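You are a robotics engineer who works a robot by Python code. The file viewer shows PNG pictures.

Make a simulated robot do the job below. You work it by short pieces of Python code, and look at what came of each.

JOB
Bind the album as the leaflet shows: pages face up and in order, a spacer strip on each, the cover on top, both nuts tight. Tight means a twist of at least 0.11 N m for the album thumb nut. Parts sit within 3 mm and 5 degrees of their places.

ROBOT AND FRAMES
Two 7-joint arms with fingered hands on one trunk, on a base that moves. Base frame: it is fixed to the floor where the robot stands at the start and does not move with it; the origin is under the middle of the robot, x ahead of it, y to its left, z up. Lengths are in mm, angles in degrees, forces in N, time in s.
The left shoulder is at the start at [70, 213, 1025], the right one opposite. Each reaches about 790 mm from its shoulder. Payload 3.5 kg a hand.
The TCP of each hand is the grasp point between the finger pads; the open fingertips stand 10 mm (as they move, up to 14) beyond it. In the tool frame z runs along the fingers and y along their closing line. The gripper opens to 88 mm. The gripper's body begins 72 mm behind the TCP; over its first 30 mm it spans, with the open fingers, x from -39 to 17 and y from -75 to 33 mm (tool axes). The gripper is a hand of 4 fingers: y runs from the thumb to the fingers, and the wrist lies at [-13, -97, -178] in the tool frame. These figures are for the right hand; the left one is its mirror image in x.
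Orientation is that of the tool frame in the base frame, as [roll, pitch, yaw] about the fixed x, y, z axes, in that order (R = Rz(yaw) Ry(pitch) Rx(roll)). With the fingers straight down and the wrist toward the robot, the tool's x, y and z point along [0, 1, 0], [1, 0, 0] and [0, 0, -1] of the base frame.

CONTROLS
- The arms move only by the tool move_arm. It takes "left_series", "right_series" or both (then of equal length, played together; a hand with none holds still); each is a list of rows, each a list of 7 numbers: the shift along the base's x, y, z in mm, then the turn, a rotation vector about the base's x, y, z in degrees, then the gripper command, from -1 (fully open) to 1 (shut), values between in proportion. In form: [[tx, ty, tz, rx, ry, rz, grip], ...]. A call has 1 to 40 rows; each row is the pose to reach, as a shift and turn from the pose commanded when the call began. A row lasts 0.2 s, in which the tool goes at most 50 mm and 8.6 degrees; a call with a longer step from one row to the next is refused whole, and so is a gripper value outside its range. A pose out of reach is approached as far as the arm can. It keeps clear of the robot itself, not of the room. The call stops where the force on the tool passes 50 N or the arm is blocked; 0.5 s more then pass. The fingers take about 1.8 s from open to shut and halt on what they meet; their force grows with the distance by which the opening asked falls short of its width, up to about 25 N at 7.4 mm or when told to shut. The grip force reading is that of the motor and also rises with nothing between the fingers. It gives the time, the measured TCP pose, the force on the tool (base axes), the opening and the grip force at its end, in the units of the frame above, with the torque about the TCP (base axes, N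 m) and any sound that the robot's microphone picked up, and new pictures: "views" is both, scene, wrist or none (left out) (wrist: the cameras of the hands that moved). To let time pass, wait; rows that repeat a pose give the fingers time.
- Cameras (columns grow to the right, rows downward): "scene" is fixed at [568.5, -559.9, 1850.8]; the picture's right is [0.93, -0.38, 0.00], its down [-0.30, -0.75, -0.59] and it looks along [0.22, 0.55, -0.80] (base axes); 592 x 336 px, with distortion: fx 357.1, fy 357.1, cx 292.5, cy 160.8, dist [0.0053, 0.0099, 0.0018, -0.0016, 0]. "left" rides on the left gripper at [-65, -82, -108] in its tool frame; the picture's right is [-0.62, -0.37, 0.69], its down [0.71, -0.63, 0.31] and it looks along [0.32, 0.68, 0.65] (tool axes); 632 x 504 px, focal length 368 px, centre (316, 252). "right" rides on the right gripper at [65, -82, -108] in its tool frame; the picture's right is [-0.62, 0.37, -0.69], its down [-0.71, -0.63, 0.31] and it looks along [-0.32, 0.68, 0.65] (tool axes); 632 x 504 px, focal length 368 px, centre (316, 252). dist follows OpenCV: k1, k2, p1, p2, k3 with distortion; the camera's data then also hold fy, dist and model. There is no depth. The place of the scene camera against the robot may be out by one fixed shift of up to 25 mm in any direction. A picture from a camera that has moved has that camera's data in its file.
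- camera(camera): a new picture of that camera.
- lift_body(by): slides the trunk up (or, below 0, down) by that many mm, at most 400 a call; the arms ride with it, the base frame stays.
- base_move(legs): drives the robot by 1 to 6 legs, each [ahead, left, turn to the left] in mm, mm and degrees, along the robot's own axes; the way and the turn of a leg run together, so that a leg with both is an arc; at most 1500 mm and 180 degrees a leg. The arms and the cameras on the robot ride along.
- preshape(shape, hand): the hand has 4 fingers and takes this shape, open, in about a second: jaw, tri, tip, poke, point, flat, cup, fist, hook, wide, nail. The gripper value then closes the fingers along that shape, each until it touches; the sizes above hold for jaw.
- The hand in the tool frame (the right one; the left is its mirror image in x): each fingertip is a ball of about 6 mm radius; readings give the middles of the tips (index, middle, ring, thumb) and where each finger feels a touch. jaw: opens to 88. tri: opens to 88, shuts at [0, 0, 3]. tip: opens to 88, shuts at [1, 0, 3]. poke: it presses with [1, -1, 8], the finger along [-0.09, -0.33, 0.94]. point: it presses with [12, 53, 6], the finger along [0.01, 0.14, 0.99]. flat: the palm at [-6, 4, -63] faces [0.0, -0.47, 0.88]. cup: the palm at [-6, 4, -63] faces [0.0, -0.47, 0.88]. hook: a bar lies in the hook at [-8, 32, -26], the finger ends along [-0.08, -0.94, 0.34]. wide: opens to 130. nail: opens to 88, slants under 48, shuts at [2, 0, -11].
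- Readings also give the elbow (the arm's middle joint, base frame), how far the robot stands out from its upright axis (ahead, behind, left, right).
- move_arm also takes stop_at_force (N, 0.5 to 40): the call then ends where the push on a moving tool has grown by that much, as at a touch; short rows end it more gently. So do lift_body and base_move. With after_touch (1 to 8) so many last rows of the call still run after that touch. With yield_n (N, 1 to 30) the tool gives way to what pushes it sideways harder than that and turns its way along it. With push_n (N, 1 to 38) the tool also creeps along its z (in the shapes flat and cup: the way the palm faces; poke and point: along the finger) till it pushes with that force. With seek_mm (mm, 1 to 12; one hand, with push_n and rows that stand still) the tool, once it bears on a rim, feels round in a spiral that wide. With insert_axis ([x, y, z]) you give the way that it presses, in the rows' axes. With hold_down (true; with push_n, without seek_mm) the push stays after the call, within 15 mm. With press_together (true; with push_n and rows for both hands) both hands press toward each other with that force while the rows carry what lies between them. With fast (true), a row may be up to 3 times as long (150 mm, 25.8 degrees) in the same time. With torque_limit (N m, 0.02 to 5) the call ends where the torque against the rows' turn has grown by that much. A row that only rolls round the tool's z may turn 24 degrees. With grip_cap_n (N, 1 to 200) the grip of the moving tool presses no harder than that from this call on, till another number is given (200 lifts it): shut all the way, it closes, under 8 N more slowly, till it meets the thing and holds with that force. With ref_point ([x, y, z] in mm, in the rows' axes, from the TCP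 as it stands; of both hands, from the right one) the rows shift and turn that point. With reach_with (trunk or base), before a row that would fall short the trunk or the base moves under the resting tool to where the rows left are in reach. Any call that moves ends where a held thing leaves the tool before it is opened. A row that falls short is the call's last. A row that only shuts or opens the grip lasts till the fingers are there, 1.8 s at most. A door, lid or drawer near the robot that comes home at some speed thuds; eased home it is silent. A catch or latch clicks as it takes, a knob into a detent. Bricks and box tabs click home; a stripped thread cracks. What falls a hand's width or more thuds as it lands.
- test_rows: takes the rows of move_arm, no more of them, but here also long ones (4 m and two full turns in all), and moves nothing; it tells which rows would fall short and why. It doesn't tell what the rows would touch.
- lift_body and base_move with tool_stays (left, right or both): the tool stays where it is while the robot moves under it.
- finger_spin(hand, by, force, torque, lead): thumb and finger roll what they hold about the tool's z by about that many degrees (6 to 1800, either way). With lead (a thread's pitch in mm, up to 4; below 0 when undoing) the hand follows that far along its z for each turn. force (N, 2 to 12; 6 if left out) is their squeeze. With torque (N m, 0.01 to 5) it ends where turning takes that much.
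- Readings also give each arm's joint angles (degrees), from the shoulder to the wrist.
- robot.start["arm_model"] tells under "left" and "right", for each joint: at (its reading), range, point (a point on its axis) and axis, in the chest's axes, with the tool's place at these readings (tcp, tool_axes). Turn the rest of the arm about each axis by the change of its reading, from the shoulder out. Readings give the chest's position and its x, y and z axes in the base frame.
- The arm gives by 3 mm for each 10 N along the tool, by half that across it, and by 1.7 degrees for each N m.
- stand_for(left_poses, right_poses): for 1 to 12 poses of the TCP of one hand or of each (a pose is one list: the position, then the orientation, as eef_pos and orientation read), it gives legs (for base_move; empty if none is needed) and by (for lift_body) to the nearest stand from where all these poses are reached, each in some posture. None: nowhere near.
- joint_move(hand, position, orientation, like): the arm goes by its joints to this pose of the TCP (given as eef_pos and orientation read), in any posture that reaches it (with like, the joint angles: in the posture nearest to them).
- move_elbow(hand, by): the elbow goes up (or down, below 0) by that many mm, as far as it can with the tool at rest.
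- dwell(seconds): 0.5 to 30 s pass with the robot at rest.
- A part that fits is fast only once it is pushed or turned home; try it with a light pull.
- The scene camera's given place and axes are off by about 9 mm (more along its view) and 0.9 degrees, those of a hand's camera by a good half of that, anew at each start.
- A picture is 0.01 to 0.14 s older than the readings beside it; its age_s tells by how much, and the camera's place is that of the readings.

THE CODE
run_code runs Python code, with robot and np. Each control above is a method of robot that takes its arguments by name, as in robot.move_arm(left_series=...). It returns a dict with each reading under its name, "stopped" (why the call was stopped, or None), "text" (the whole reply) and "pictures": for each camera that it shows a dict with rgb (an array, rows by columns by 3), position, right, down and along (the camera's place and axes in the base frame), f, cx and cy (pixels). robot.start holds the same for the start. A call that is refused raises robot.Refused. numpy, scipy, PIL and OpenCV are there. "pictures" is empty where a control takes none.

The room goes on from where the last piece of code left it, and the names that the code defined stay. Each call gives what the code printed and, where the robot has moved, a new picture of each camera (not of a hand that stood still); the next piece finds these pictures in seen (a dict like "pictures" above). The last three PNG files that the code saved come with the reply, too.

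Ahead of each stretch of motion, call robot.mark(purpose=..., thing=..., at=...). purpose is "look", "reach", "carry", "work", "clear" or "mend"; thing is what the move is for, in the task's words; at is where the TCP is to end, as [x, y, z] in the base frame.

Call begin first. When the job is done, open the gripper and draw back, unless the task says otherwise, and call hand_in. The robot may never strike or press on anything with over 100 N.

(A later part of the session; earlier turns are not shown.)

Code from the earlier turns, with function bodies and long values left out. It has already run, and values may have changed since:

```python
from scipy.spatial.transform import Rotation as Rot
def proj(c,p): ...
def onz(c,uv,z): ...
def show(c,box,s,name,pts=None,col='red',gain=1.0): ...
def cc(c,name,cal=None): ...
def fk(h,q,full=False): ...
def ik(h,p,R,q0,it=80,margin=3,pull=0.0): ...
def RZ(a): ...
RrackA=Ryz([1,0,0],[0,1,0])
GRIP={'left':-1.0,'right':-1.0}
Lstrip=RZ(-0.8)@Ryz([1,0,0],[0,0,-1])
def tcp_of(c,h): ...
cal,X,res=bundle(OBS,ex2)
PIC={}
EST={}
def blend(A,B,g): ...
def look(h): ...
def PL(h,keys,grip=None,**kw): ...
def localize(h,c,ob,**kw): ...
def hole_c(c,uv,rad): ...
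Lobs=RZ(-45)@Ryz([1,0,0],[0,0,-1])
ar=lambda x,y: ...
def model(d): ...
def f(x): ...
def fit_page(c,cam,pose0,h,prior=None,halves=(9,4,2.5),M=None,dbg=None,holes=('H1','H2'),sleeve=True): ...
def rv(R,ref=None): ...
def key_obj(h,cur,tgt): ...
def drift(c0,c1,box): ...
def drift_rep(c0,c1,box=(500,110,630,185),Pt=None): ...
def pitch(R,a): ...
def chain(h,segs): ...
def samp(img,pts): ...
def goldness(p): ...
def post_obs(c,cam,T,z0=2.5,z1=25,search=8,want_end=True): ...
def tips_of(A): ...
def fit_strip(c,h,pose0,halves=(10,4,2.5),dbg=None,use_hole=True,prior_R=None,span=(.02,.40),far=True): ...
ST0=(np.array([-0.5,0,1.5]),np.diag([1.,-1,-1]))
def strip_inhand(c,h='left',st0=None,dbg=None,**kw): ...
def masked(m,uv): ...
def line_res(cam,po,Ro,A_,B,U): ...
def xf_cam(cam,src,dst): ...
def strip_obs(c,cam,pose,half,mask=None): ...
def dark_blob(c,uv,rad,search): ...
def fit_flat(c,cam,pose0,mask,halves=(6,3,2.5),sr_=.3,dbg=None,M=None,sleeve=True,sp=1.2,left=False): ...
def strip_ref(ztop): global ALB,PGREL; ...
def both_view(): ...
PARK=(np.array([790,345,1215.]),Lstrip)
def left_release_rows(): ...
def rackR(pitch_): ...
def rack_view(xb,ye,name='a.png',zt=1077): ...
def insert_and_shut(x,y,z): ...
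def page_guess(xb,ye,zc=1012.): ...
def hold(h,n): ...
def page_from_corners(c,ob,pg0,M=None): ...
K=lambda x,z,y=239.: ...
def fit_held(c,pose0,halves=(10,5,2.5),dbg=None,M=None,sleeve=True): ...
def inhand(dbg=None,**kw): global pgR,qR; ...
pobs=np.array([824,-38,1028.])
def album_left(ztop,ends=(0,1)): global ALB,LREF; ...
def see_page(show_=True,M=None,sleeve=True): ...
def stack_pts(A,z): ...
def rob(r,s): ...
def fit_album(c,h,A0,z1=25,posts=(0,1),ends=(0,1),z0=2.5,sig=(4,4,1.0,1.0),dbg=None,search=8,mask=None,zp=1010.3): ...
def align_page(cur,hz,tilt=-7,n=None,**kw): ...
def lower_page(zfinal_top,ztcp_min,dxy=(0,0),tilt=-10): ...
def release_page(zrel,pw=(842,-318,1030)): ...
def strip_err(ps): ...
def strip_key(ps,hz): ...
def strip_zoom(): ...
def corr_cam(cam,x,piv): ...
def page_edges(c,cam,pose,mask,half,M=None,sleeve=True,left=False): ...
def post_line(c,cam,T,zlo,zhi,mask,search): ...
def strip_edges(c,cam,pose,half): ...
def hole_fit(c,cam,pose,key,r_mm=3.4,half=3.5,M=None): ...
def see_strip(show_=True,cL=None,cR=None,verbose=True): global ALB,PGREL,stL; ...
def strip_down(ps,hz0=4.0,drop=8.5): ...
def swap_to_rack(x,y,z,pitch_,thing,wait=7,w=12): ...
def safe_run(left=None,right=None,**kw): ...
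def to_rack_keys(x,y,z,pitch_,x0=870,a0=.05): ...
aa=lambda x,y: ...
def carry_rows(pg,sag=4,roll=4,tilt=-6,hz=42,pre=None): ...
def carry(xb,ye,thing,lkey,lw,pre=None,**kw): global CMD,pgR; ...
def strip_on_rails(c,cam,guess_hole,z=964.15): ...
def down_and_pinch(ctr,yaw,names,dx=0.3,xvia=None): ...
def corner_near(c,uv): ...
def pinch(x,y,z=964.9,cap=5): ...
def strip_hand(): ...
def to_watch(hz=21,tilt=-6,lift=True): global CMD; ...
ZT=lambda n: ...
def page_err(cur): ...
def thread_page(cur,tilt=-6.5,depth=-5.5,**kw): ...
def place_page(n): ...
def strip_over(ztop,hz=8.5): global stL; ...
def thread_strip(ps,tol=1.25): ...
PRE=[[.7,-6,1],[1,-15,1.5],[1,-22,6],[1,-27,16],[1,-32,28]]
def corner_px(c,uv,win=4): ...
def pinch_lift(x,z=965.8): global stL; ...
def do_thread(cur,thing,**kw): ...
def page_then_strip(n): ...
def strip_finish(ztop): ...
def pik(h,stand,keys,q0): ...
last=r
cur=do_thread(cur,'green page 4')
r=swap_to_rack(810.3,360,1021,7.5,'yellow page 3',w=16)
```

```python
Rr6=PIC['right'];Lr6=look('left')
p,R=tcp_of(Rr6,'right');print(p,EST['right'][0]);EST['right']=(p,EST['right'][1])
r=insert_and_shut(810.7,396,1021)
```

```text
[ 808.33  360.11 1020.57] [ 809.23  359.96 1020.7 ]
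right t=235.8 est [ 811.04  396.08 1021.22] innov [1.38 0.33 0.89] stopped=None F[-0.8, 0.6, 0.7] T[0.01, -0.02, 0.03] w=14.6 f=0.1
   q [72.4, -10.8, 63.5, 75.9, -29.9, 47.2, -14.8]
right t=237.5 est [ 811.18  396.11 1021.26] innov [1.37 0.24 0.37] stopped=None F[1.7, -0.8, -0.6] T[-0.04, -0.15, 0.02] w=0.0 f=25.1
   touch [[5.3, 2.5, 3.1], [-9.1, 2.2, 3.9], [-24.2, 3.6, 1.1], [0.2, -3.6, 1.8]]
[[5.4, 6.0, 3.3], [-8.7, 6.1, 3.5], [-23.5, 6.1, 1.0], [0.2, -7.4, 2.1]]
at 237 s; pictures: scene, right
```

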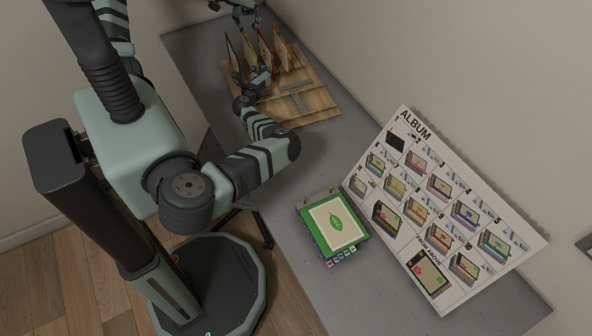

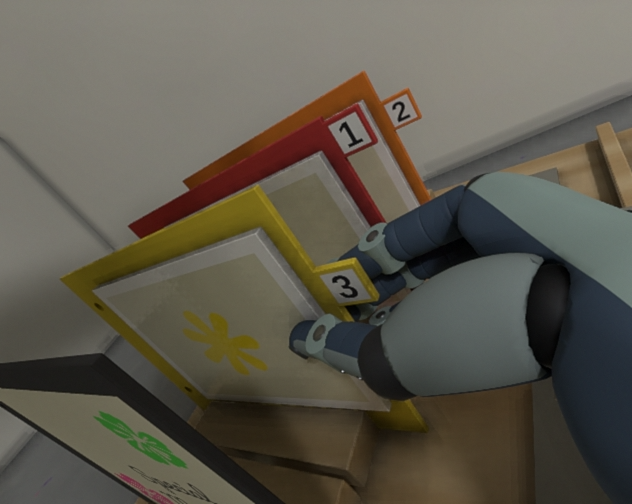

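```python
cam=cc(Lr6,'left')
for uv in [(557,170),(491,233)]:
    h=hole_c(Lr6,uv,7);print(h,onz(cam,h,964.15))
print(Lstrip)
r=carry(813.3,384.3,'yellow page 3',[K(910,1040,250),K(910,978,236.5)],32,pre=PRE)
print(*inhand(halves=(16,8,3)))
c=PIC['left'];cam=cc(c,'left');print(strip_on_rails(c,cam,np.array([909.5,196.5,964.15])))
```

```text
[557.65 170.44] [910.53 197.64 964.15]
[490.99 233.21] [911.28 277.62 964.15]
[[ 0.01  1.    0.  ]
 [ 1.   -0.01  0.  ]
 [ 0.    0.   -1.  ]]
left t=243.8 est [910.4  237.34 978.73] innov [0.79 1.68 1.46] stopped=None F[0.6, -0.1, -0.6] T[-0.02, 0.01, 0.0] w=28.8 f=0.0
   q [113.7, 29.0, 51.9, 103.3, 41.2, 17.7, -31.2]
right t=243.8 est [ 833.62 -282.27 1066.24] innov [ 0.24 -0.96  0.52] stopped=None F[-0.1, 0.3, -0.4] T[-0.05, -0.03, -0.04] w=0.0 f=25.1
   touch [[5.4, 4.5, 3.7], [-8.0, 2.1, 3.0], [-22.8, -0.9, -0.3], [-0.9, -3.2, 1.9]]
   q [142.1, 75.2, 24.2, 81.5, 74.0, -64.0, -0.8]
[  5.77   3.26 147.93] [-0.91 11.25 -5.68] (0.39, 0, 91)
strip centre [908.21 237.15 964.15] yaw -0.7 res 0.22
(array([908.21, 237.15, 964.15]), np.float64(-0.722685112820512))
at 244 s; pictures: scene, right, left
```

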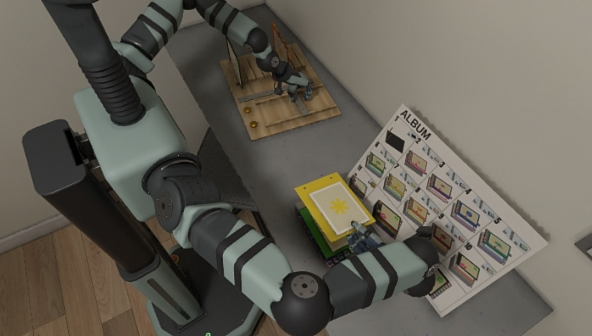

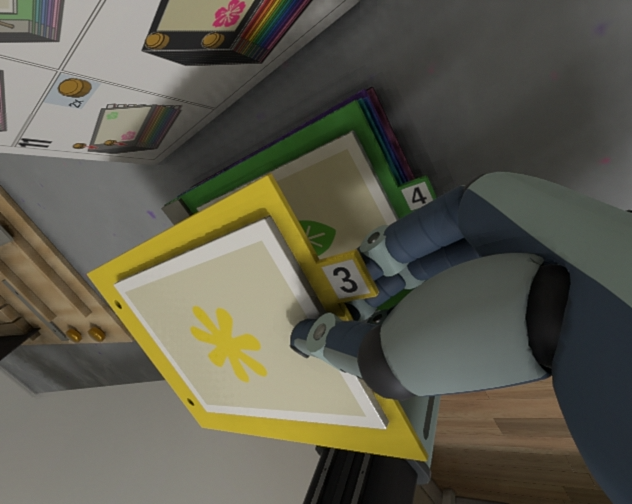

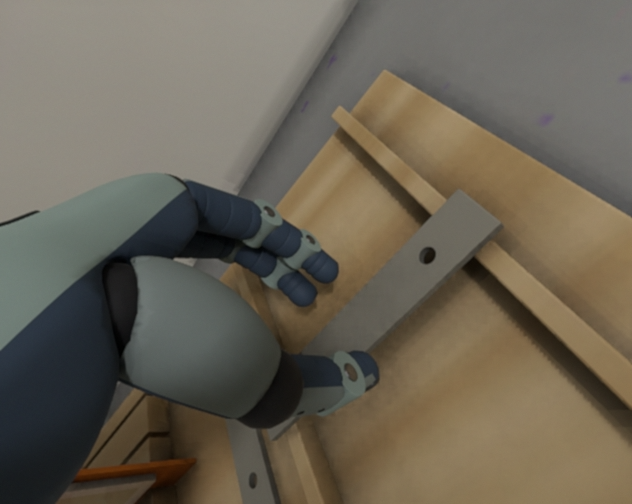

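```python
c=PIC['left'];print(tcp_of(c,'left')[0],EST['left'][0],last['left_eef_pos'] if 'left_eef_pos' in last else None)
print({k:v for k,v in X.items()})
```

```text
[910.32 237.92 978.81] [910.4  237.34 978.73] [911.9, 238.8, 981.0]
{'blue_tr': array([ 782.23,  384.29, 1077.75]), 'c1': array([ 749.14, -126.16,  942.1 ]), 'c2': array([ 879.01, -117.41,  942.03]), 'c3': array([ 890.97, -286.43,  942.09]), 'c4': array([ 761.9 , -295.87,  942.08]), 'dip': array([ 863.08,  321.56, 1054.54]), 'f1': array([749.09, 332.9 , 952.36]), 'f1b': array([829.14, 331.18, 952.34]), 'f2': array([898.68, 332.94, 952.37]), 'f2b': array([978.66, 330.85, 952.4 ]), 'green_tl': array([ 993.95,  550.63, 1076.59]), 'green_tr': array([ 991.71,  381.29, 1077.38]), 'h1': array([781.73, 279.38, 964.1 ]), 'h1b': array([780.51, 199.37, 964.08]), 'h2': array([810.1 , 279.  , 964.15]), 'h2b': array([808.5 , 199.07, 964.15]), 'h3': array([847.7 , 277.78, 964.04]), 'h3b': array([846.59, 197.96, 964.17]), 'h4': array([910.92, 276.47, 964.15]), 'h4b': array([910.12, 196.7 , 964.15]), 'h5': array([945.3 , 276.06, 964.15]), 'h5b': array([942.84, 196.37, 964.15]), 'h6': array([979.41, 275.61, 964.05]), 'h6b': array([978.2 , 195.57, 964.15]), 'lf_bl': array([ 903.86, -105.77,  944.49]), 'lf_tl': array([1052.97,  -85.36, 1206.11]), 'lf_tr': array([1107.88, -503.09, 1207.13]), 'nut1': array([737.85, 275.79, 954.85]), 'nut2': array([736.57, 205.49, 955.12]), 'orange_tl': array([ 934.32,  553.88, 1076.66]), 'orange_tr': array([ 931.74,  381.86, 1077.49]), 'pb1': array([ 775.65, -134.92,  942.12]), 'pb2': array([ 855.55, -129.73,  942.2 ]), 'pink_tl': array([ 844.87,  554.87, 1076.81]), 'pink_tr': array([ 842.91,  384.33, 1076.47]), 'pip': array([ 869.2 ,  301.52, 1059.21]), 'pt1': array([ 775.5 , -134.77, 1010.43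]), 'pt2': array([ 855.47, -129.67, 1009.68]), 'purple_tl': array([ 964.17,  551.18, 1076.11]), 'purple_tr': array([ 962.58,  381.89, 1077.54]), 'red_tl': array([ 873.5 ,  553.55, 1076.68]), 't1': array([711.1 , 151.22, 946.59]), 't2': array([1030.26,  144.85,  946.85]), 'teal_tl': array([ 905.5 ,  553.73, 1076.21]), 'teal_tr': array([ 902.17,  382.32, 1076.72]), 'tip_ip': array([ 818.47,  316.08, 1050.37]), 'yellow_tr': array([ 812.04,  384.26, 1076.54]), 'tmp': array([772.31, 185.7 , 964.15])}
at 244 s; pictures: none, as the robot has not moved
```

```python
c=PIC['left']
show(c,(360,50,420,110),8,'a.png',proj(cc(c,'left'),X['t2']))
ob=[(X['f2'],hole_c(c,(252,481),11),.6),(np.array([910.4,197.2,964.15]),hole_c(c,(427,256),14),.8),(X['t2'],np.array([385.3,69.6]),1.)]
keep=EST['left'];c2=localize('left',c,ob)
print(strip_on_rails(c,c2,np.array([909.5,196.5,964.15])))
```

```text
pnp [ 2.12  0.03  0.89  0.02  0.01 -0.05] res 1.1 -> [912.44 237.95 979.7 ]
strip centre [910.93 237.2  964.15] yaw -0.8 res 0.12
(array([910.93, 237.2 , 964.15]), np.float64(-0.7575324478470202))
at 244 s; pictures: a.png
```

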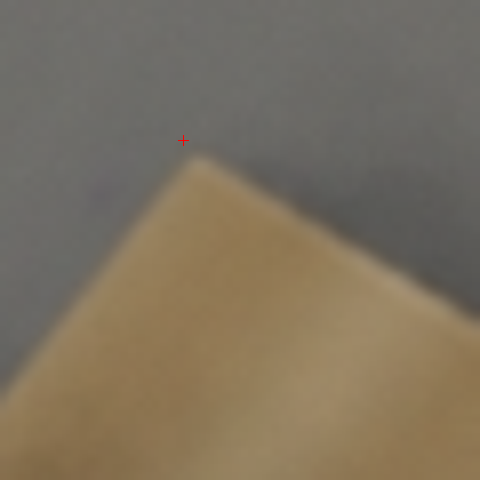

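```python
robot.mark(purpose='reach',thing='spacer strip',at=[911,238,965.7])
r=pinch(910.9,0,965.7)
w=r['left_gripper_width']
if 15<w<22:
    robot.mark(purpose='carry',thing='spacer strip',at=[911,238,976])
    r=safe_run(left=[[0,0,4,0,0,0,1],[0,0,10,0,0,0,1]]);stL=strip_hand();print(rv(stL[1],ST0[1]))
```

```text
left t=245.7 est [910.77 237.82 965.61] innov [-1.31 -1.33 -0.92] stopped=None F[-0.6, -0.4, -0.9] T[0.0, 0.02, 0.01] w=16.7 f=5.2
   touch [[-7.9, 10.7, 4.4], [6.9, 11.4, 3.8], None, [-0.1, -11.5, 2.8]]
[[-7.5, 15.4, 3.8], [6.7, 16.0, 3.0], [20.5, -6.2, -49.3], [-0.1, -14.9, 3.4]]
left t=246.6 est [910.58 237.76 975.49] innov [-1.9  -0.59 -1.18] stopped=None F[1.0, -0.1, -0.7] T[-0.03, 0.03, 0.03] w=16.7 f=4.9
   touch [[-7.2, 11.1, 3.8], [7.0, 10.9, 2.8], None, [-0.7, -11.3, 2.5]]
   q [113.5, 28.7, 51.5, 103.7, 40.7, 18.4, -30.9]
strip in hand [0.87 0.05 0.81] [ 0.99 -1.8  -0.84] 0.15 39 [403.4  245.68]
[ 0.99 -1.8  -0.84]
at 247 s; pictures: scene, left
```

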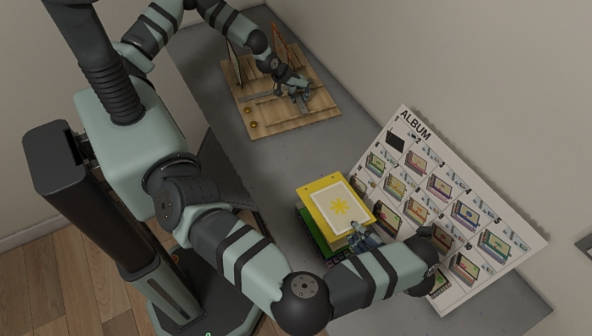

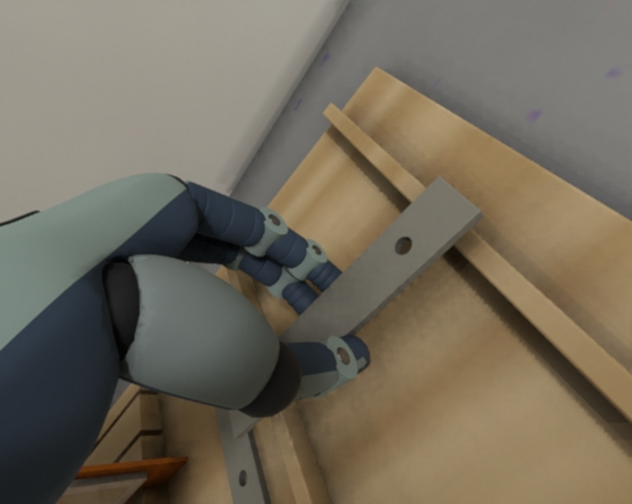

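```python
print(*inhand()); r=to_watch(lift=False); album_left(ZT(5)+4); print(*inhand(halves=(16,8,3))); cur=see_page()
```

```text
[  9.53   6.98 147.93] [-2.37  5.31 -7.25] (0.58, 0, 105)
left t=250.2 est [ 822.27  -37.46 1027.27] innov [-3.46  1.09 -1.45] stopped=None F[0.0, 0.3, -0.2] T[-0.01, -0.03, 0.05] w=17.3 f=5.1
   touch [[-7.3, 10.7, 5.1], [7.5, 11.7, 2.9], None, [0.1, -10.3, 3.6]]
   q [117.2, 1.6, 66.9, 105.9, 37.3, 8.4, -39.5]
right t=250.2 est [ 833.18 -282.42 1046.99] innov [0.16 0.75 2.13] stopped=None F[0.0, -0.1, -0.9] T[-0.04, -0.04, 0.04] w=0.0 f=24.7
   touch [[5.6, 3.1, 3.6], [-7.8, 2.3, 3.7], [-23.4, -0.4, -1.1], [-0.6, -3.8, 1.0]]
   q [140.6, 77.7, 25.4, 83.6, 70.4, -60.1, 1.6]
album(L) [ 810.6  -136.88 1009.56    4.69] (0.23, 0, 45)
[  5.42   9.04 148.18] [-3.23  6.64 -5.69] (0.6, 0, 106)
in hand [  5.41   9.08 148.15] [-3.26  6.63 -5.69] (0.67, 0, 105) | rot R [-6.92  1.3   1.81] L [-6.42  1.33  2.33] (np.float64(0.62), 1, 33) L-R [-0.3   0.   -1.46] drift [-0.  0.]
   H-tip [-2.79 -1.17 20.61] [-2.88  1.97 18.57]
at 250 s; pictures: scene, right, left, a.png
```

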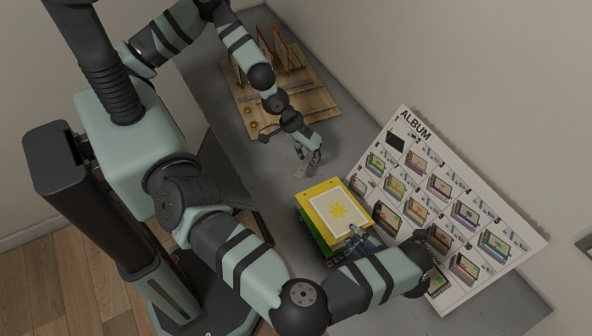

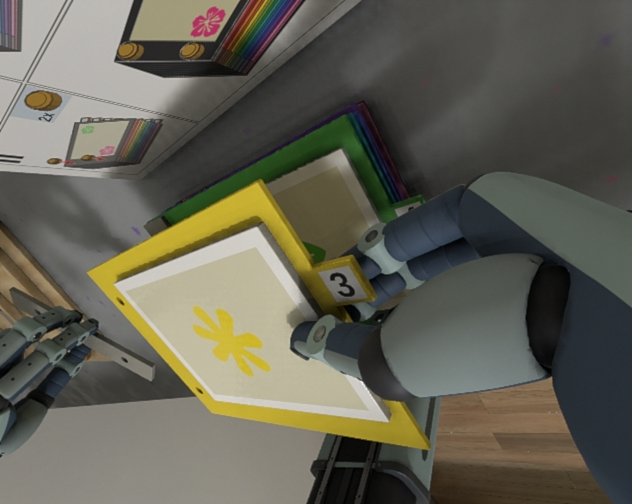

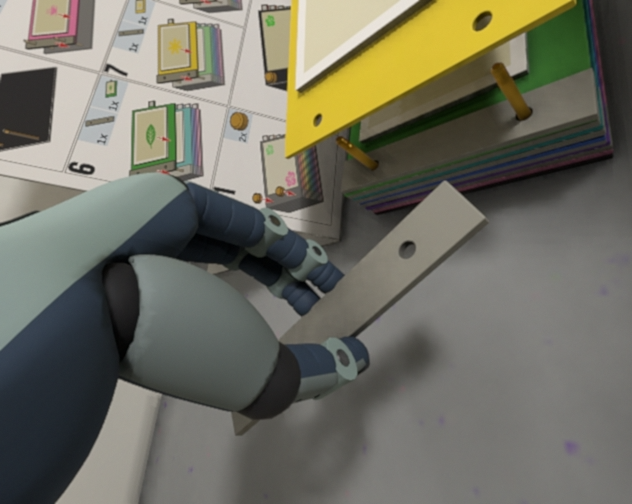

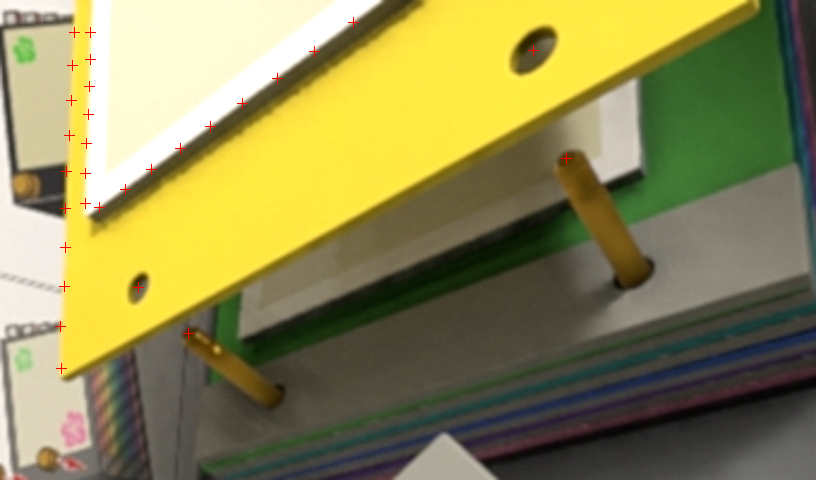

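```python
cur=do_thread(cur,'yellow page 3')
```

```text
right t=251.4 est [ 830.39 -283.35 1033.38] innov [0.07 1.13 0.2 ] stopped=None F[-0.4, 0.3, -0.5] T[-0.02, 0.02, -0.01] w=0.0 f=25.3
   touch [[6.3, 4.4, 4.5], [-10.2, 1.7, 3.2], [-22.9, 0.0, -1.3], [-1.0, -4.4, 2.3]]
   q [141.7, 82.3, 26.0, 85.7, 69.5, -55.9, 3.0]
in hand [  4.95   9.18 148.14] [-3.31  6.87 -5.55] (0.63, 0, 106) | rot R [-6.66  0.25 -0.38] L [-6.1   0.04  0.32] (np.float64(0.41), 2, 37) L-R [-0.11 -1.65  0.2 ] drift [ 0.06 -0.03]
   H-tip [-0.19 -0.96  6.23] [-0.19 -0.52  6.16]
right t=252.5 est [ 830.38 -282.57 1022.2 ] innov [-0.22 -0.11  0.39] stopped=None F[-0.1, 0.1, -0.5] T[-0.02, -0.02, 0.05] w=0.0 f=25.0
   touch [[6.0, 4.8, 3.3], [-8.4, 2.0, 4.3], [-22.4, -0.6, -0.8], [-0.9, -3.6, 1.8]]
   q [139.7, 82.4, 25.8, 86.1, 66.3, -55.4, 3.9]
[  5.08   9.82 148.17] [-3.51  6.73 -5.6 ] (0.67, 0, 105)
at 253 s; pictures: scene, right, a.png
```

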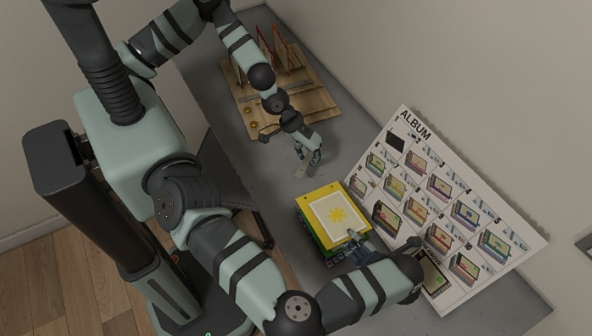

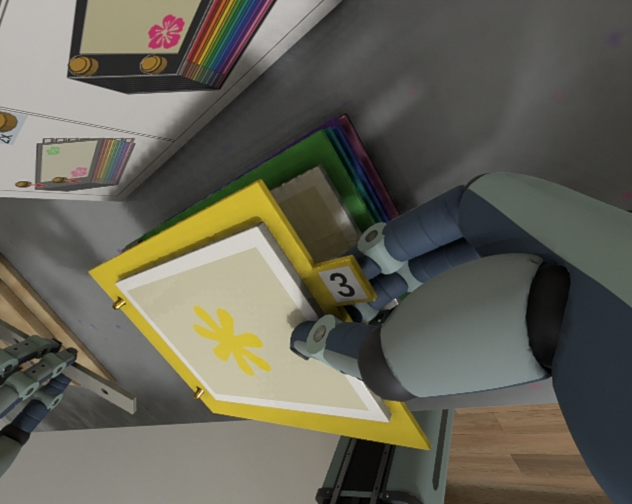

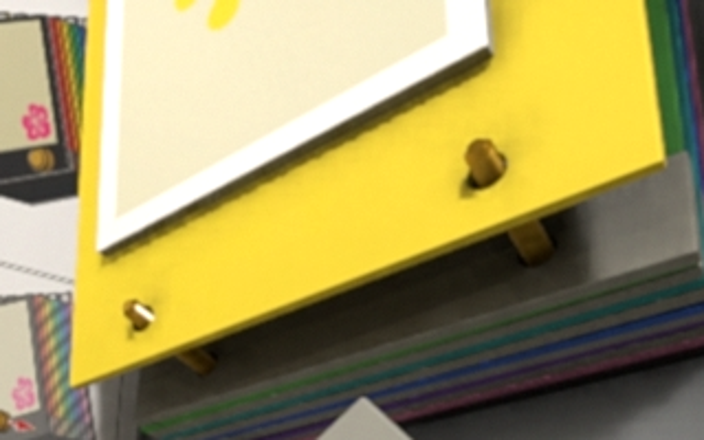

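```python
ps,r=page_then_strip(6)
```

```text
right t=253.8 est [ 831.4  -281.44 1008.63] innov [0.49 1.24 1.32] stopped=None F[-0.9, 0.0, 1.4] T[-0.1, 0.01, 0.01] w=0.0 f=24.8
   touch [[6.1, 3.7, 4.8], [-10.8, 2.7, 3.8], [-22.9, -1.2, -1.2], [-1.0, -4.1, 1.5]]
   q [137.9, 81.7, 25.6, 87.0, 63.6, -53.1, 5.7]
right t=257.1 est [ 841.82 -318.1  1036.96] innov [-0.72 -0.4  -0.55] stopped=None F[-0.4, -0.4, -0.5] T[-0.01, 0.02, 0.03] w=12.2 f=0.1
   q [139.5, 80.3, 24.5, 76.3, 72.5, -61.9, 3.9]
album [ 810.44 -136.05 1009.23    4.88] (0.16, 1, 34) page [ -0.66   0.27 -29.86] [-0.41 -0.03 -0.09] (0.41, 0, 64)
strip in hand [0.98 0.08 2.55] [ 2.05 -2.24 -1.69] 0.19 37 [407.04 248.56]
album(L) [ 811.94 -136.66 1010.52    4.67] (0.2, 0, 41)
left t=259.2 est [ 810.22 -136.43 1023.12] innov [-1.65  0.41  0.03] stopped=None F[-0.6, 0.6, -0.3] T[0.03, 0.0, 0.03] w=17.8 f=5.1
   touch [[-6.7, 11.2, 4.3], [6.7, 11.3, 3.4], None, [0.3, -11.3, 2.4]]
   q [111.2, -11.4, 65.6, 81.7, 22.7, -20.6, -73.0]
Lcorr [-0.38  0.1   0.16 -0.03 -0.12  0.28] album moved [ 0.12  0.05 -0.04] | in hand [1.02 0.3  2.84] [ 2.72 -2.16 -1.7 ]
   res {'pgL': (17, 0.3), 'pgR': (45, 0.24), 'st': (39, 0.12), 'pL0': (8, 0.15), 'pR0': (13, 0.06), 'pR1': (13, 0.05), 'hL': [0.2, 0.2], 'hRH1': [-0.0, 0.0], 'hRH2': [-0.1, -0.1]}
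   H-tip [-0.58 -0.5  11.03] [-0.58 -0.25 11.33] roll 1.4
left t=260.0 est [ 809.94 -135.69 1017.65] innov [ 3.19  0.58 -0.41] stopped=None F[0.4, -0.8, -0.3] T[0.0, 0.0, -0.02] w=17.8 f=4.7
   touch [[-6.7, 10.8, 4.5], [6.9, 11.6, 3.5], None, [0.5, -11.5, 1.5]]
   q [110.4, -11.6, 64.9, 81.3, 22.2, -20.2, -73.4]
Lcorr [-1.56  0.06 -0.56  0.07 -0.1   0.28] album moved [ 0.03 -0.01 -0.01] | in hand [1.01 0.32 2.83] [ 2.69 -2.2  -1.72]
   res {'pgL': (19, 0.32), 'pgR': (45, 0.3), 'st': (39, 0.13), 'pL0': (3, 0.35), 'pR0': (12, 0.17), 'pR1': (13, 0.05), 'hL': [0.2, 0.2], 'hRH1': [-0.1, -0.0], 'hRH2': [-0.1, -0.1]}
   H-tip [ 1.05 -0.08  4.52] [1.05 0.16 4.92] roll 1.3
left t=261.4 est [ 809.79 -135.6  1007.74] innov [1.27 1.28 1.46] stopped=None F[-0.6, -1.0, 0.1] T[-0.03, 0.02, 0.01] w=18.0 f=4.5
   touch [[-7.8, 10.4, 4.0], [6.9, 10.6, 2.8], None, [0.6, -11.3, 2.1]]
   q [109.4, -12.1, 64.0, 80.3, 21.7, -20.8, -74.1]
at 261 s; pictures: scene, right, left, a.png
```

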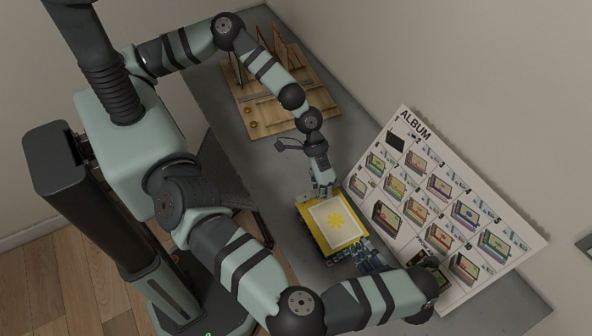

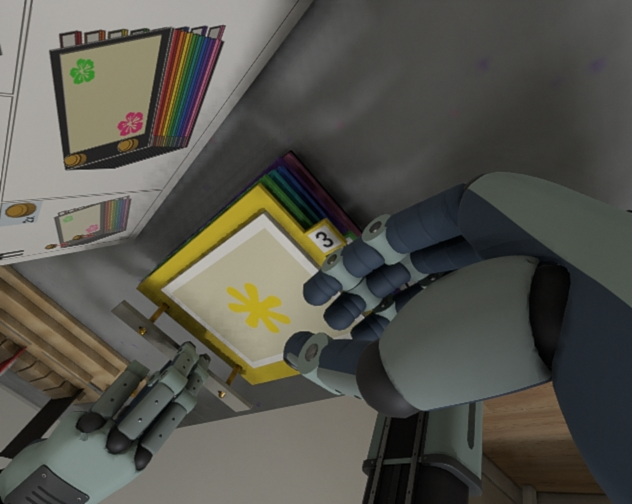

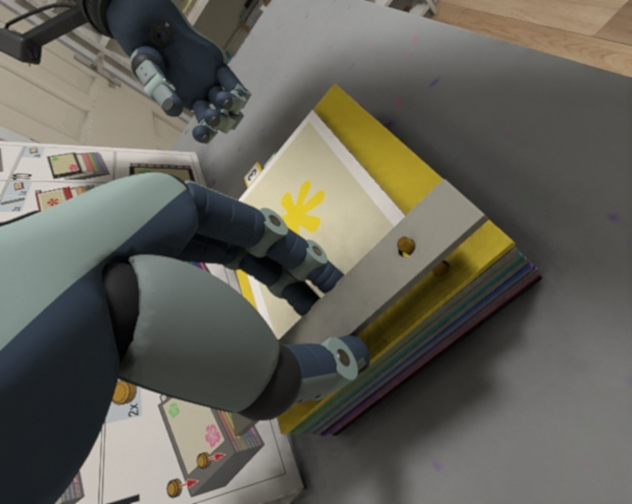

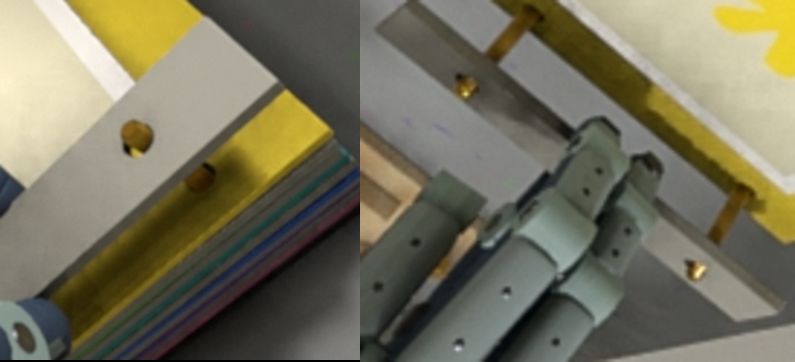

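```python
r=strip_finish(ZT(6))
assert not r['stopped']
r=swap_to_rack(930,357,1022,7.5,'orange page 2',w=16)
rack_view(933,381.9)
Rr7=PIC['right'];Lr7=look('left')
```

```text
left t=262.6 est [ 809.87 -135.62  993.2 ] innov [ 0.82 -0.24  0.99] stopped=None F[0.6, -1.4, 0.9] T[-0.03, -0.01, -0.01] w=17.9 f=4.6
   touch [[-6.2, 10.9, 3.7], [7.2, 10.6, 2.7], None, [-0.5, -10.4, 1.9]]
   q [107.8, -12.7, 62.7, 79.8, 20.8, -19.7, -74.7]
left t=269.9 est [ 790.13  345.52 1214.86] innov [ 0.26  1.05 -0.29] stopped=None F[0.3, 0.3, 0.0] T[-0.02, -0.02, -0.03] w=24.8 f=0.0
   q [154.5, 55.9, 58.3, 117.2, 69.7, -13.9, -39.9]
right t=269.9 est [ 930.27  358.06 1022.18] innov [0.54 2.13 0.36] stopped=None F[0.4, 0.4, -0.2] T[-0.01, -0.03, 0.01] w=15.6 f=0.0
   q [81.2, -7.2, 53.8, 62.5, -23.7, 32.6, 7.9]
at 270 s; pictures: scene, right, left, a.png
```

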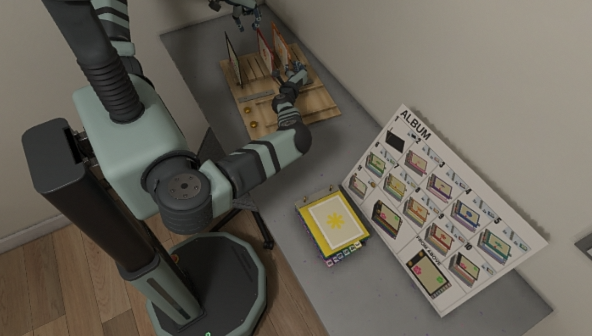

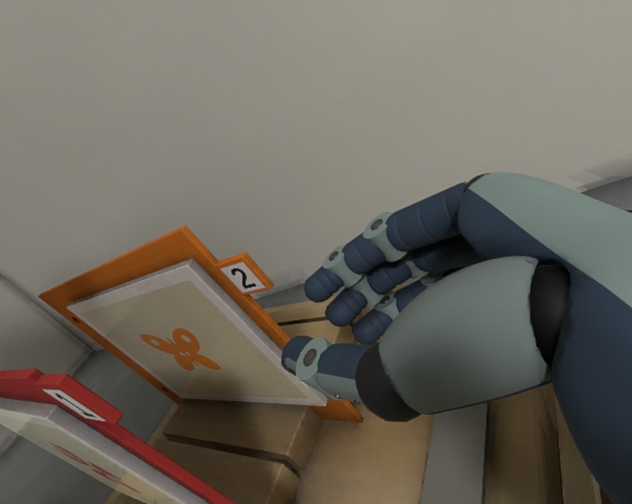

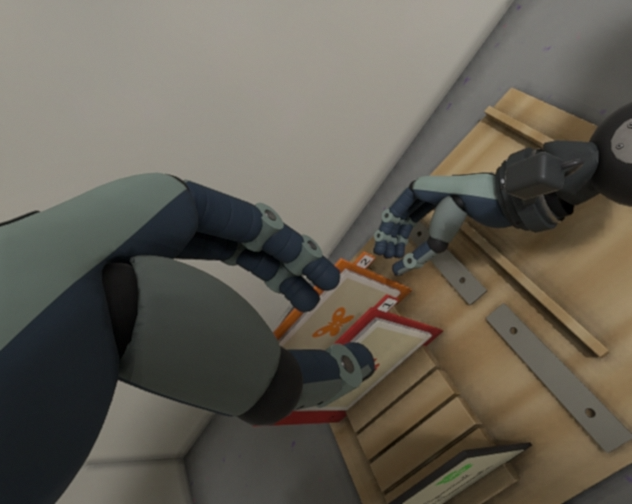

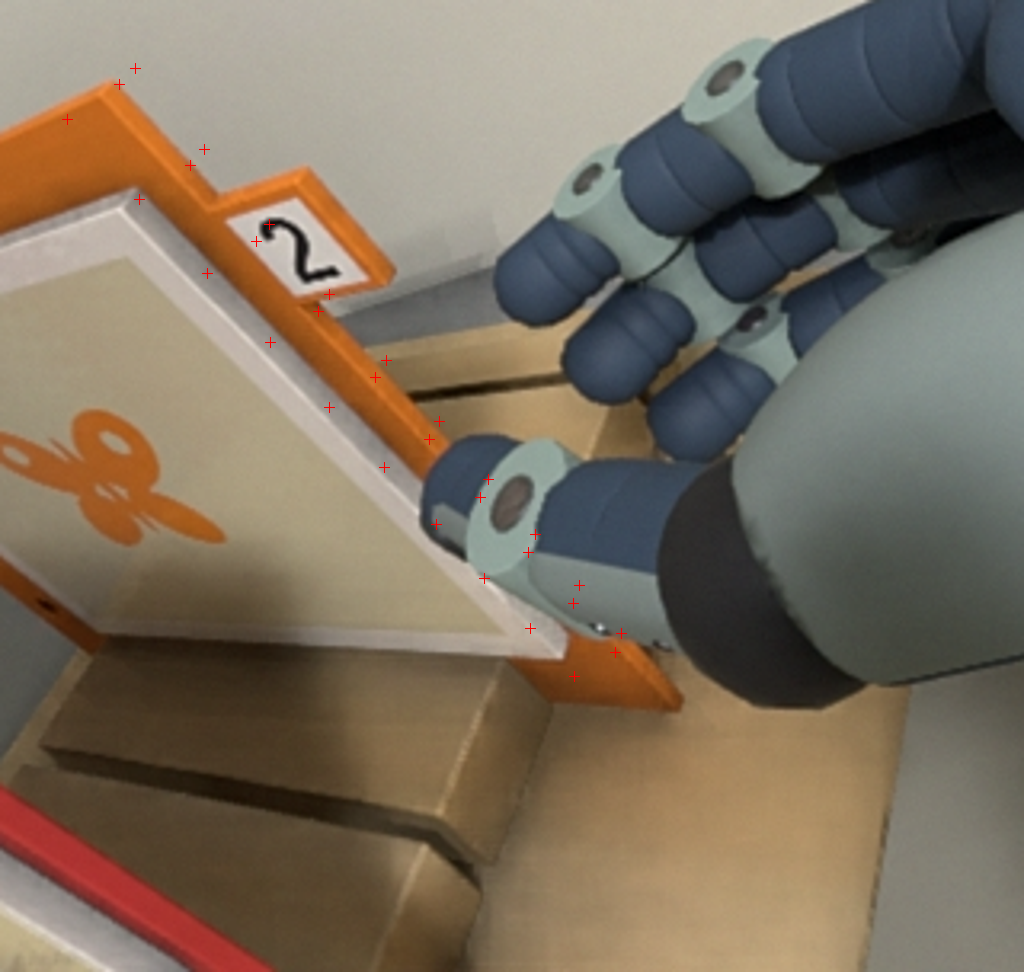

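```python
p,R=tcp_of(Rr7,'right');print(p,EST['right'][0]);EST['right']=(p,EST['right'][1])
r=insert_and_shut(929.1,393.5,1022)
Lflat=RZ(-1.4)@np.array([[-1,0,0],[0,1,0],[0,0,-1.]]).T
print(Lflat,Lobs,pobs)
for x in (938.7,789.1):
    rows=PL('left',[(np.array([x,290,1080.]),Lflat),(np.array([x,332,990.]),Lflat),(np.array([x,332,948.]),Lflat)],v=40,w=8)
    t=robot.test_rows(left_series=rows);print(len(rows),t['text'])
```

```text
[ 930.34  359.18 1022.17] [ 930.27  358.06 1022.18]
right t=271.7 est [ 929.17  393.24 1022.19] innov [ 0.3  -1.05  0.76] stopped=None F[0.1, -0.1, -0.7] T[-0.01, 0.0, -0.02] w=15.6 f=0.0
   q [78.5, -14.1, 55.3, 51.4, -20.0, 29.0, 10.1]
right t=273.2 est [ 929.41  393.17 1022.2 ] innov [ 2.37 -0.64  0.14] stopped=None F[3.5, 0.5, 0.3] T[0.0, -0.12, -0.04] w=1.2 f=25.1
   touch [[5.7, 1.6, 3.0], [-9.5, 3.1, 3.3], [-23.5, 3.0, 1.0], [0.6, -5.0, 1.9]]
[[6.2, 5.2, 2.4], [-10.3, 6.0, 3.1], [-23.2, 6.4, 1.2], [0.3, -8.4, 2.9]]
[[-1.    0.02  0.  ]
 [ 0.02  1.    0.  ]
 [ 0.    0.   -1.  ]] [[ 0.71  0.71  0.  ]
 [ 0.71 -0.71  0.  ]
 [ 0.    0.   -1.  ]] [ 824.  -38. 1028.]
17 every row is in reach
left fingertips at the last pose, as now bent (base frame): [[946.0, 350.0, 945.0], [932.0, 351.0, 945.0], [918.0, 326.0, 995.0], [938.0, 313.0, 946.0]]
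17 left hand would fall short: row 17 (row 17: the arm would meet the other arm; short by 9.0 mm and 0.0 degrees; the last pose is in reach with the trunk moved by -50.0 mm; with reach_with the robot looks for a place from which the rows are in reach)
left fingertips at the last pose, as now bent (base frame): [[797.0, 350.0, 945.0], [783.0, 351.0, 945.0], [768.0, 326.0, 995.0], [789.0, 313.0, 946.0]]
at 273 s; pictures: scene, right
```

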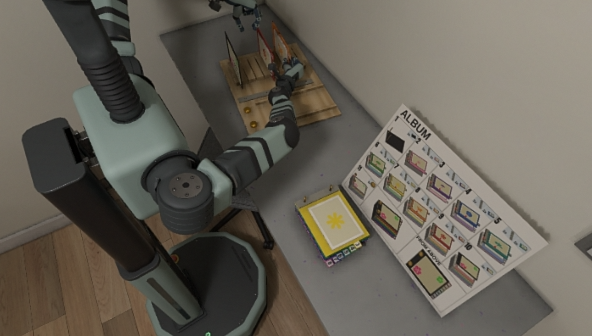

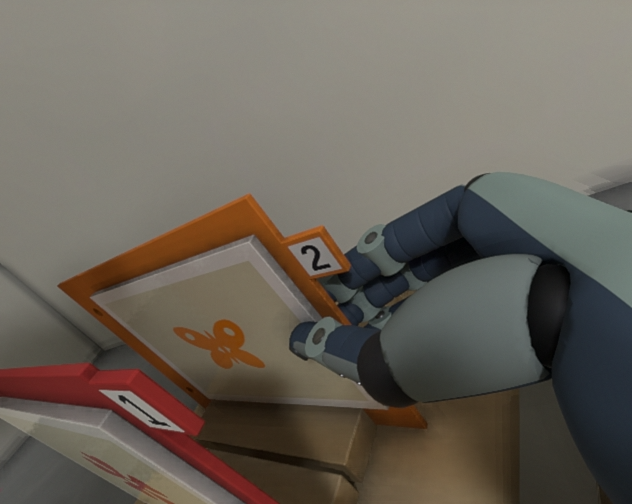

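```python
def posture(h,keys,q0=None,r=None,pull=2.0):
    r=r or last;C=np.array(r['chest position']);Q=np.array(r['chest axes']).T
    q=np.array(q0 if q0 is not None else r[h+'_joint angles'],float)
    for p,R in keys:
        pc,Rc=Q.T@(np.array(p,float)-C),Q.T@R;T,Rt=fk(h,q);rv_=Rot.from_matrix(Rc@Rt.T).as_rotvec()
        for s in np.linspace(.1,1,10): q,e=ik(h,T+(pc-T)*s,Rot.from_rotvec(rv_*s).as_matrix()@Rt,q,it=30,pull=pull,margin=1)
        _,_,pts,_=fk(h,q,True);pts=C+pts@Q.T
        print(np.round(p),'e',round(e),'q',q.round(),'elbow',pts[3].round(),'wrist',pts[5].round())
    return q
for pull in (0,2):
  for x in (938.7,789.1):
    posture('left',[(np.array([x,290,1080.]),Lflat),(np.array([x,332,948.]),Lflat),(np.array([x,290,1000.]),Lflat),(np.array([880,150,1030.]),Lstrip),(pobs,Lobs)],pull=pull);print()
posture('left',[K(910,975)],q0=[113.5, 28.7, 51.5, 103.7, 40.7, 18.4, -30.9])
```

```text
[ 939.  290. 1080.] e 0 q [117. -15.  26.  49.  83. -37.  32.] elbow [ 694.  200. 1336.] wrist [ 924.  193. 1258.]
[939. 332. 948.] e 0 q [102.  -9.  27.  51.  72. -23.  43.] elbow [ 713.  237. 1268.] wrist [ 923.  235. 1126.]
[ 939.  290. 1000.] e 0 q [108. -14.  28.  51.  78. -29.  41.] elbow [ 706.  209. 1297.] wrist [ 924.  193. 1178.]
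[ 880.  150. 1030.] e 0 q [132.   8.  43. 112.  38.  11.  -3.] elbow [ 645.  303. 1413.] wrist [ 783.  164. 1208.]
[ 824.  -38. 1028.] e 0 q [128.  -6.  54. 105.  22.   4. -31.] elbow [ 664.  233. 1399.] wrist [ 764.   39. 1206.]

[ 789.  290. 1080.] e 0 q [135.   6.  48. 110.  83. -23.  68.] elbow [ 634.  292. 1430.] wrist [ 774.  193. 1258.]
[789. 332. 948.] e 0 q [117.   8.  37. 108.  74.  -5.  75.] elbow [ 681.  315. 1347.] wrist [ 774.  235. 1126.]
[ 789.  290. 1000.] e 0 q [124.   4.  44. 110.  79. -14.  76.] elbow [ 670.  290. 1381.] wrist [ 774.  193. 1178.]
[ 880.  150. 1030.] e 0 q [129.  10.  48. 111.  42.  12.  -5.] elbow [ 649.  316. 1402.] wrist [ 783.  164. 1208.]
[ 824.  -38. 1028.] e 0 q [125.  -4.  57. 105.  26.   5. -34.] elbow [ 671.  244. 1388.] wrist [ 764.   39. 1206.]

[ 939.  290. 1080.] e 0 q [122. -19.  14.  59.  67. -47.  45.] elbow [ 682.  184. 1356.] wrist [ 924.  193. 1258.]
[939. 332. 948.] e 0 q [107. -15.  10.  59.  56. -35.  56.] elbow [ 709.  214. 1289.] wrist [ 924.  235. 1126.]
[ 939.  290. 1000.] e 0 q [114. -20.  12.  61.  59. -41.  56.] elbow [ 697.  186. 1320.] wrist [ 924.  193. 1178.]
[ 880.  150. 1030.] e 0 q [127.  12.  50. 111.  45.  13.  -7.] elbow [ 652.  324. 1394.] wrist [ 783.  164. 1208.]
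[ 824.  -38. 1028.] e 0 q [115.   1.  69. 104.  40.   8. -41.] elbow [ 690.  272. 1348.] wrist [ 764.   39. 1206.]

[ 789.  290. 1080.] e 0 q [143.  -2.  36. 112.  67. -29.  72.] elbow [ 615.  252. 1455.] wrist [ 774.  193. 1258.]
[789. 332. 948.] e 0 q [123.  -0.  26. 110.  60. -10.  79.] elbow [ 678.  274. 1372.] wrist [ 774.  235. 1126.]
[ 789.  290. 1000.] e 0 q [131.  -4.  33. 112.  64. -19.  80.] elbow [ 658.  249. 1408.] wrist [ 774.  193. 1178.]
[ 880.  150. 1030.] e 0 q [127.  12.  51. 111.  46.  13.  -7.] elbow [ 653.  326. 1393.] wrist [ 783.  164. 1208.]
[ 824.  -38. 1028.] e 0 q [115.   1.  69. 104.  40.   8. -41.] elbow [ 690.  272. 1348.] wrist [ 764.   39. 1206.]

[910. 239. 975.] e 0 q [114.  28.  50. 103.  40.  18. -30.] elbow [ 648.  403. 1325.] wrist [ 813.  253. 1153.]
at 273 s; pictures: none, as the robot has not moved
```

```python
robot.mark(purpose='reach',thing='spacer strip',at=[938.7,332,975])
r=robot.preshape(shape='nail',hand='left');GRIP['left']=-1;print(r['left_fingertips'],r['left_gripper_width'])
Lflat=RZ(-1.5)@np.array([[-1,0,0],[0,1,0],[0,0,-1.]]).T
Lm=blend((np.zeros(3),Lstrip),(np.zeros(3),Lflat),.6)[1]
r=carry(931.7,381.9,'orange page 2',[(np.array([890,315,1150.]),Lm),(np.array([937,322,1050.]),Lflat),(np.array([938.7,332,975.]),Lflat)],32,pre=PRE)
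print(r['left_fingertips'])
print(*inhand(halves=(16,8,3)))
```

```text
[[-0.5, 47.3, 1.9], [8.4, -3.7, -36.7], [21.0, -6.6, -46.1], [0.3, -49.0, 2.3]] 76.6
left t=281.6 est [939.7  331.92 976.14] innov [ 2.01 -0.16  2.27] stopped=None F[-0.5, -0.6, -0.2] T[0.02, -0.01, -0.01] w=31.8 f=0.0
   q [108.1, -9.4, 22.6, 55.7, 69.2, -28.3, 44.1]
right t=281.6 est [ 833.48 -282.57 1065.61] innov [ 0.6  -1.74 -0.65] stopped=None F[0.2, 1.1, -0.1] T[-0.05, 0.0, -0.01] w=1.5 f=24.9
   touch [[5.1, 4.1, 3.3], [-8.6, 2.9, 2.7], [-23.6, 0.7, 0.2], [-1.1, -3.7, 1.5]]
   q [144.9, 75.9, 21.5, 82.6, 72.8, -63.6, 0.5]
[[-1.8, 21.6, -9.8], [7.1, -3.4, -39.3], [21.0, -6.6, -46.1], [-1.4, -22.5, -11.3]]
[  3.44  -1.86 149.19] [ 0.75  6.07 -4.88] (0.5, 0, 90)
at 282 s; pictures: scene, right, left
```

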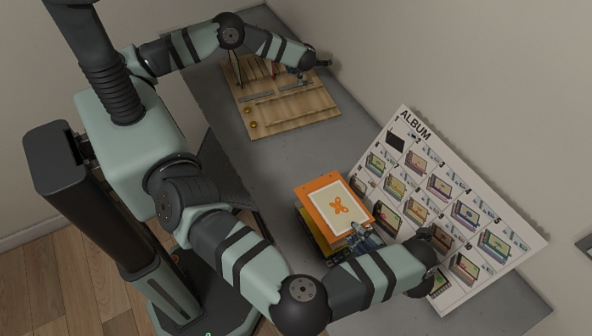

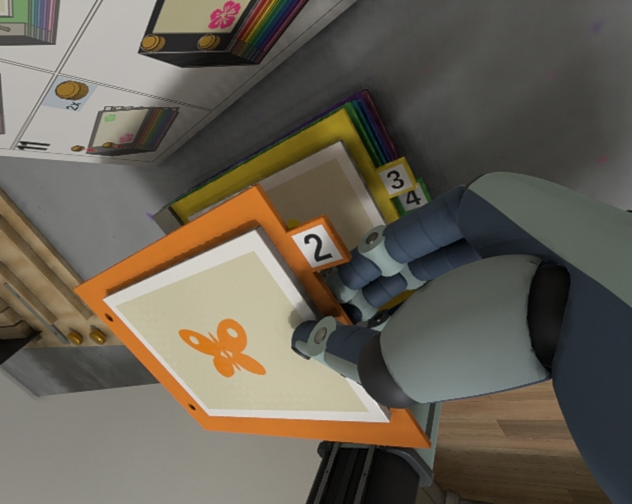

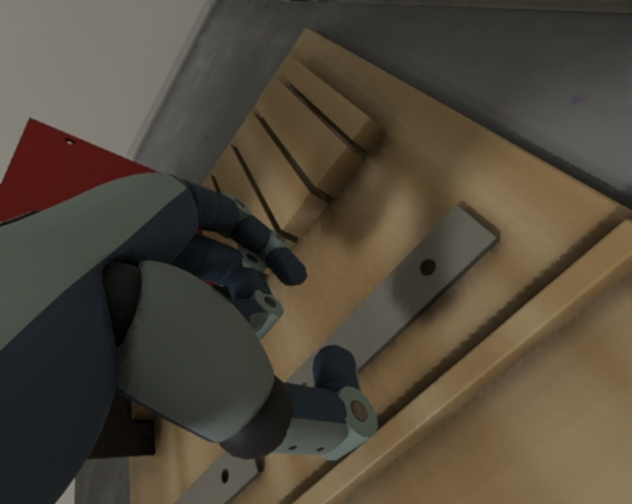

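```python
c=PIC['left'];Lf2=c
ob=[(X['f2b'],hole_c(c,(428,267),14),.6),(X['f1b'],hole_c(c,(225,476),10),.6)]
print(ob)
c2=localize('left',c,ob)
print('corners',[onz(c2,uv,952.35) for uv in [(460,205),(498,238)]])
show(c,(260,300,460,500),4.5,'a.png',gain=1.6)
pts=[[x,y,960.15] for x in (900,920,940,960,980,1000) for y in (280,285,290,295,300)]
show(c,(280,180,632,504),2.7,'b.png',proj(c2,np.array(pts)),gain=1.5)
```

```text
[(array([978.66, 330.85, 952.4 ]), array([427.78, 267.43]), 0.6), (array([829.14, 331.18, 952.34]), array([225.03, 476.11]), 0.6)]
pnp [ 1.38 -0.2  -0.07 -0.    0.01 -0.01] res 0.7 -> [942.52 331.4  977.49]
corners [array([1004.22,  339.9 ,  952.35]), array([1003.41,  318.92,  952.35])]
at 282 s; pictures: a.png, b.png
```

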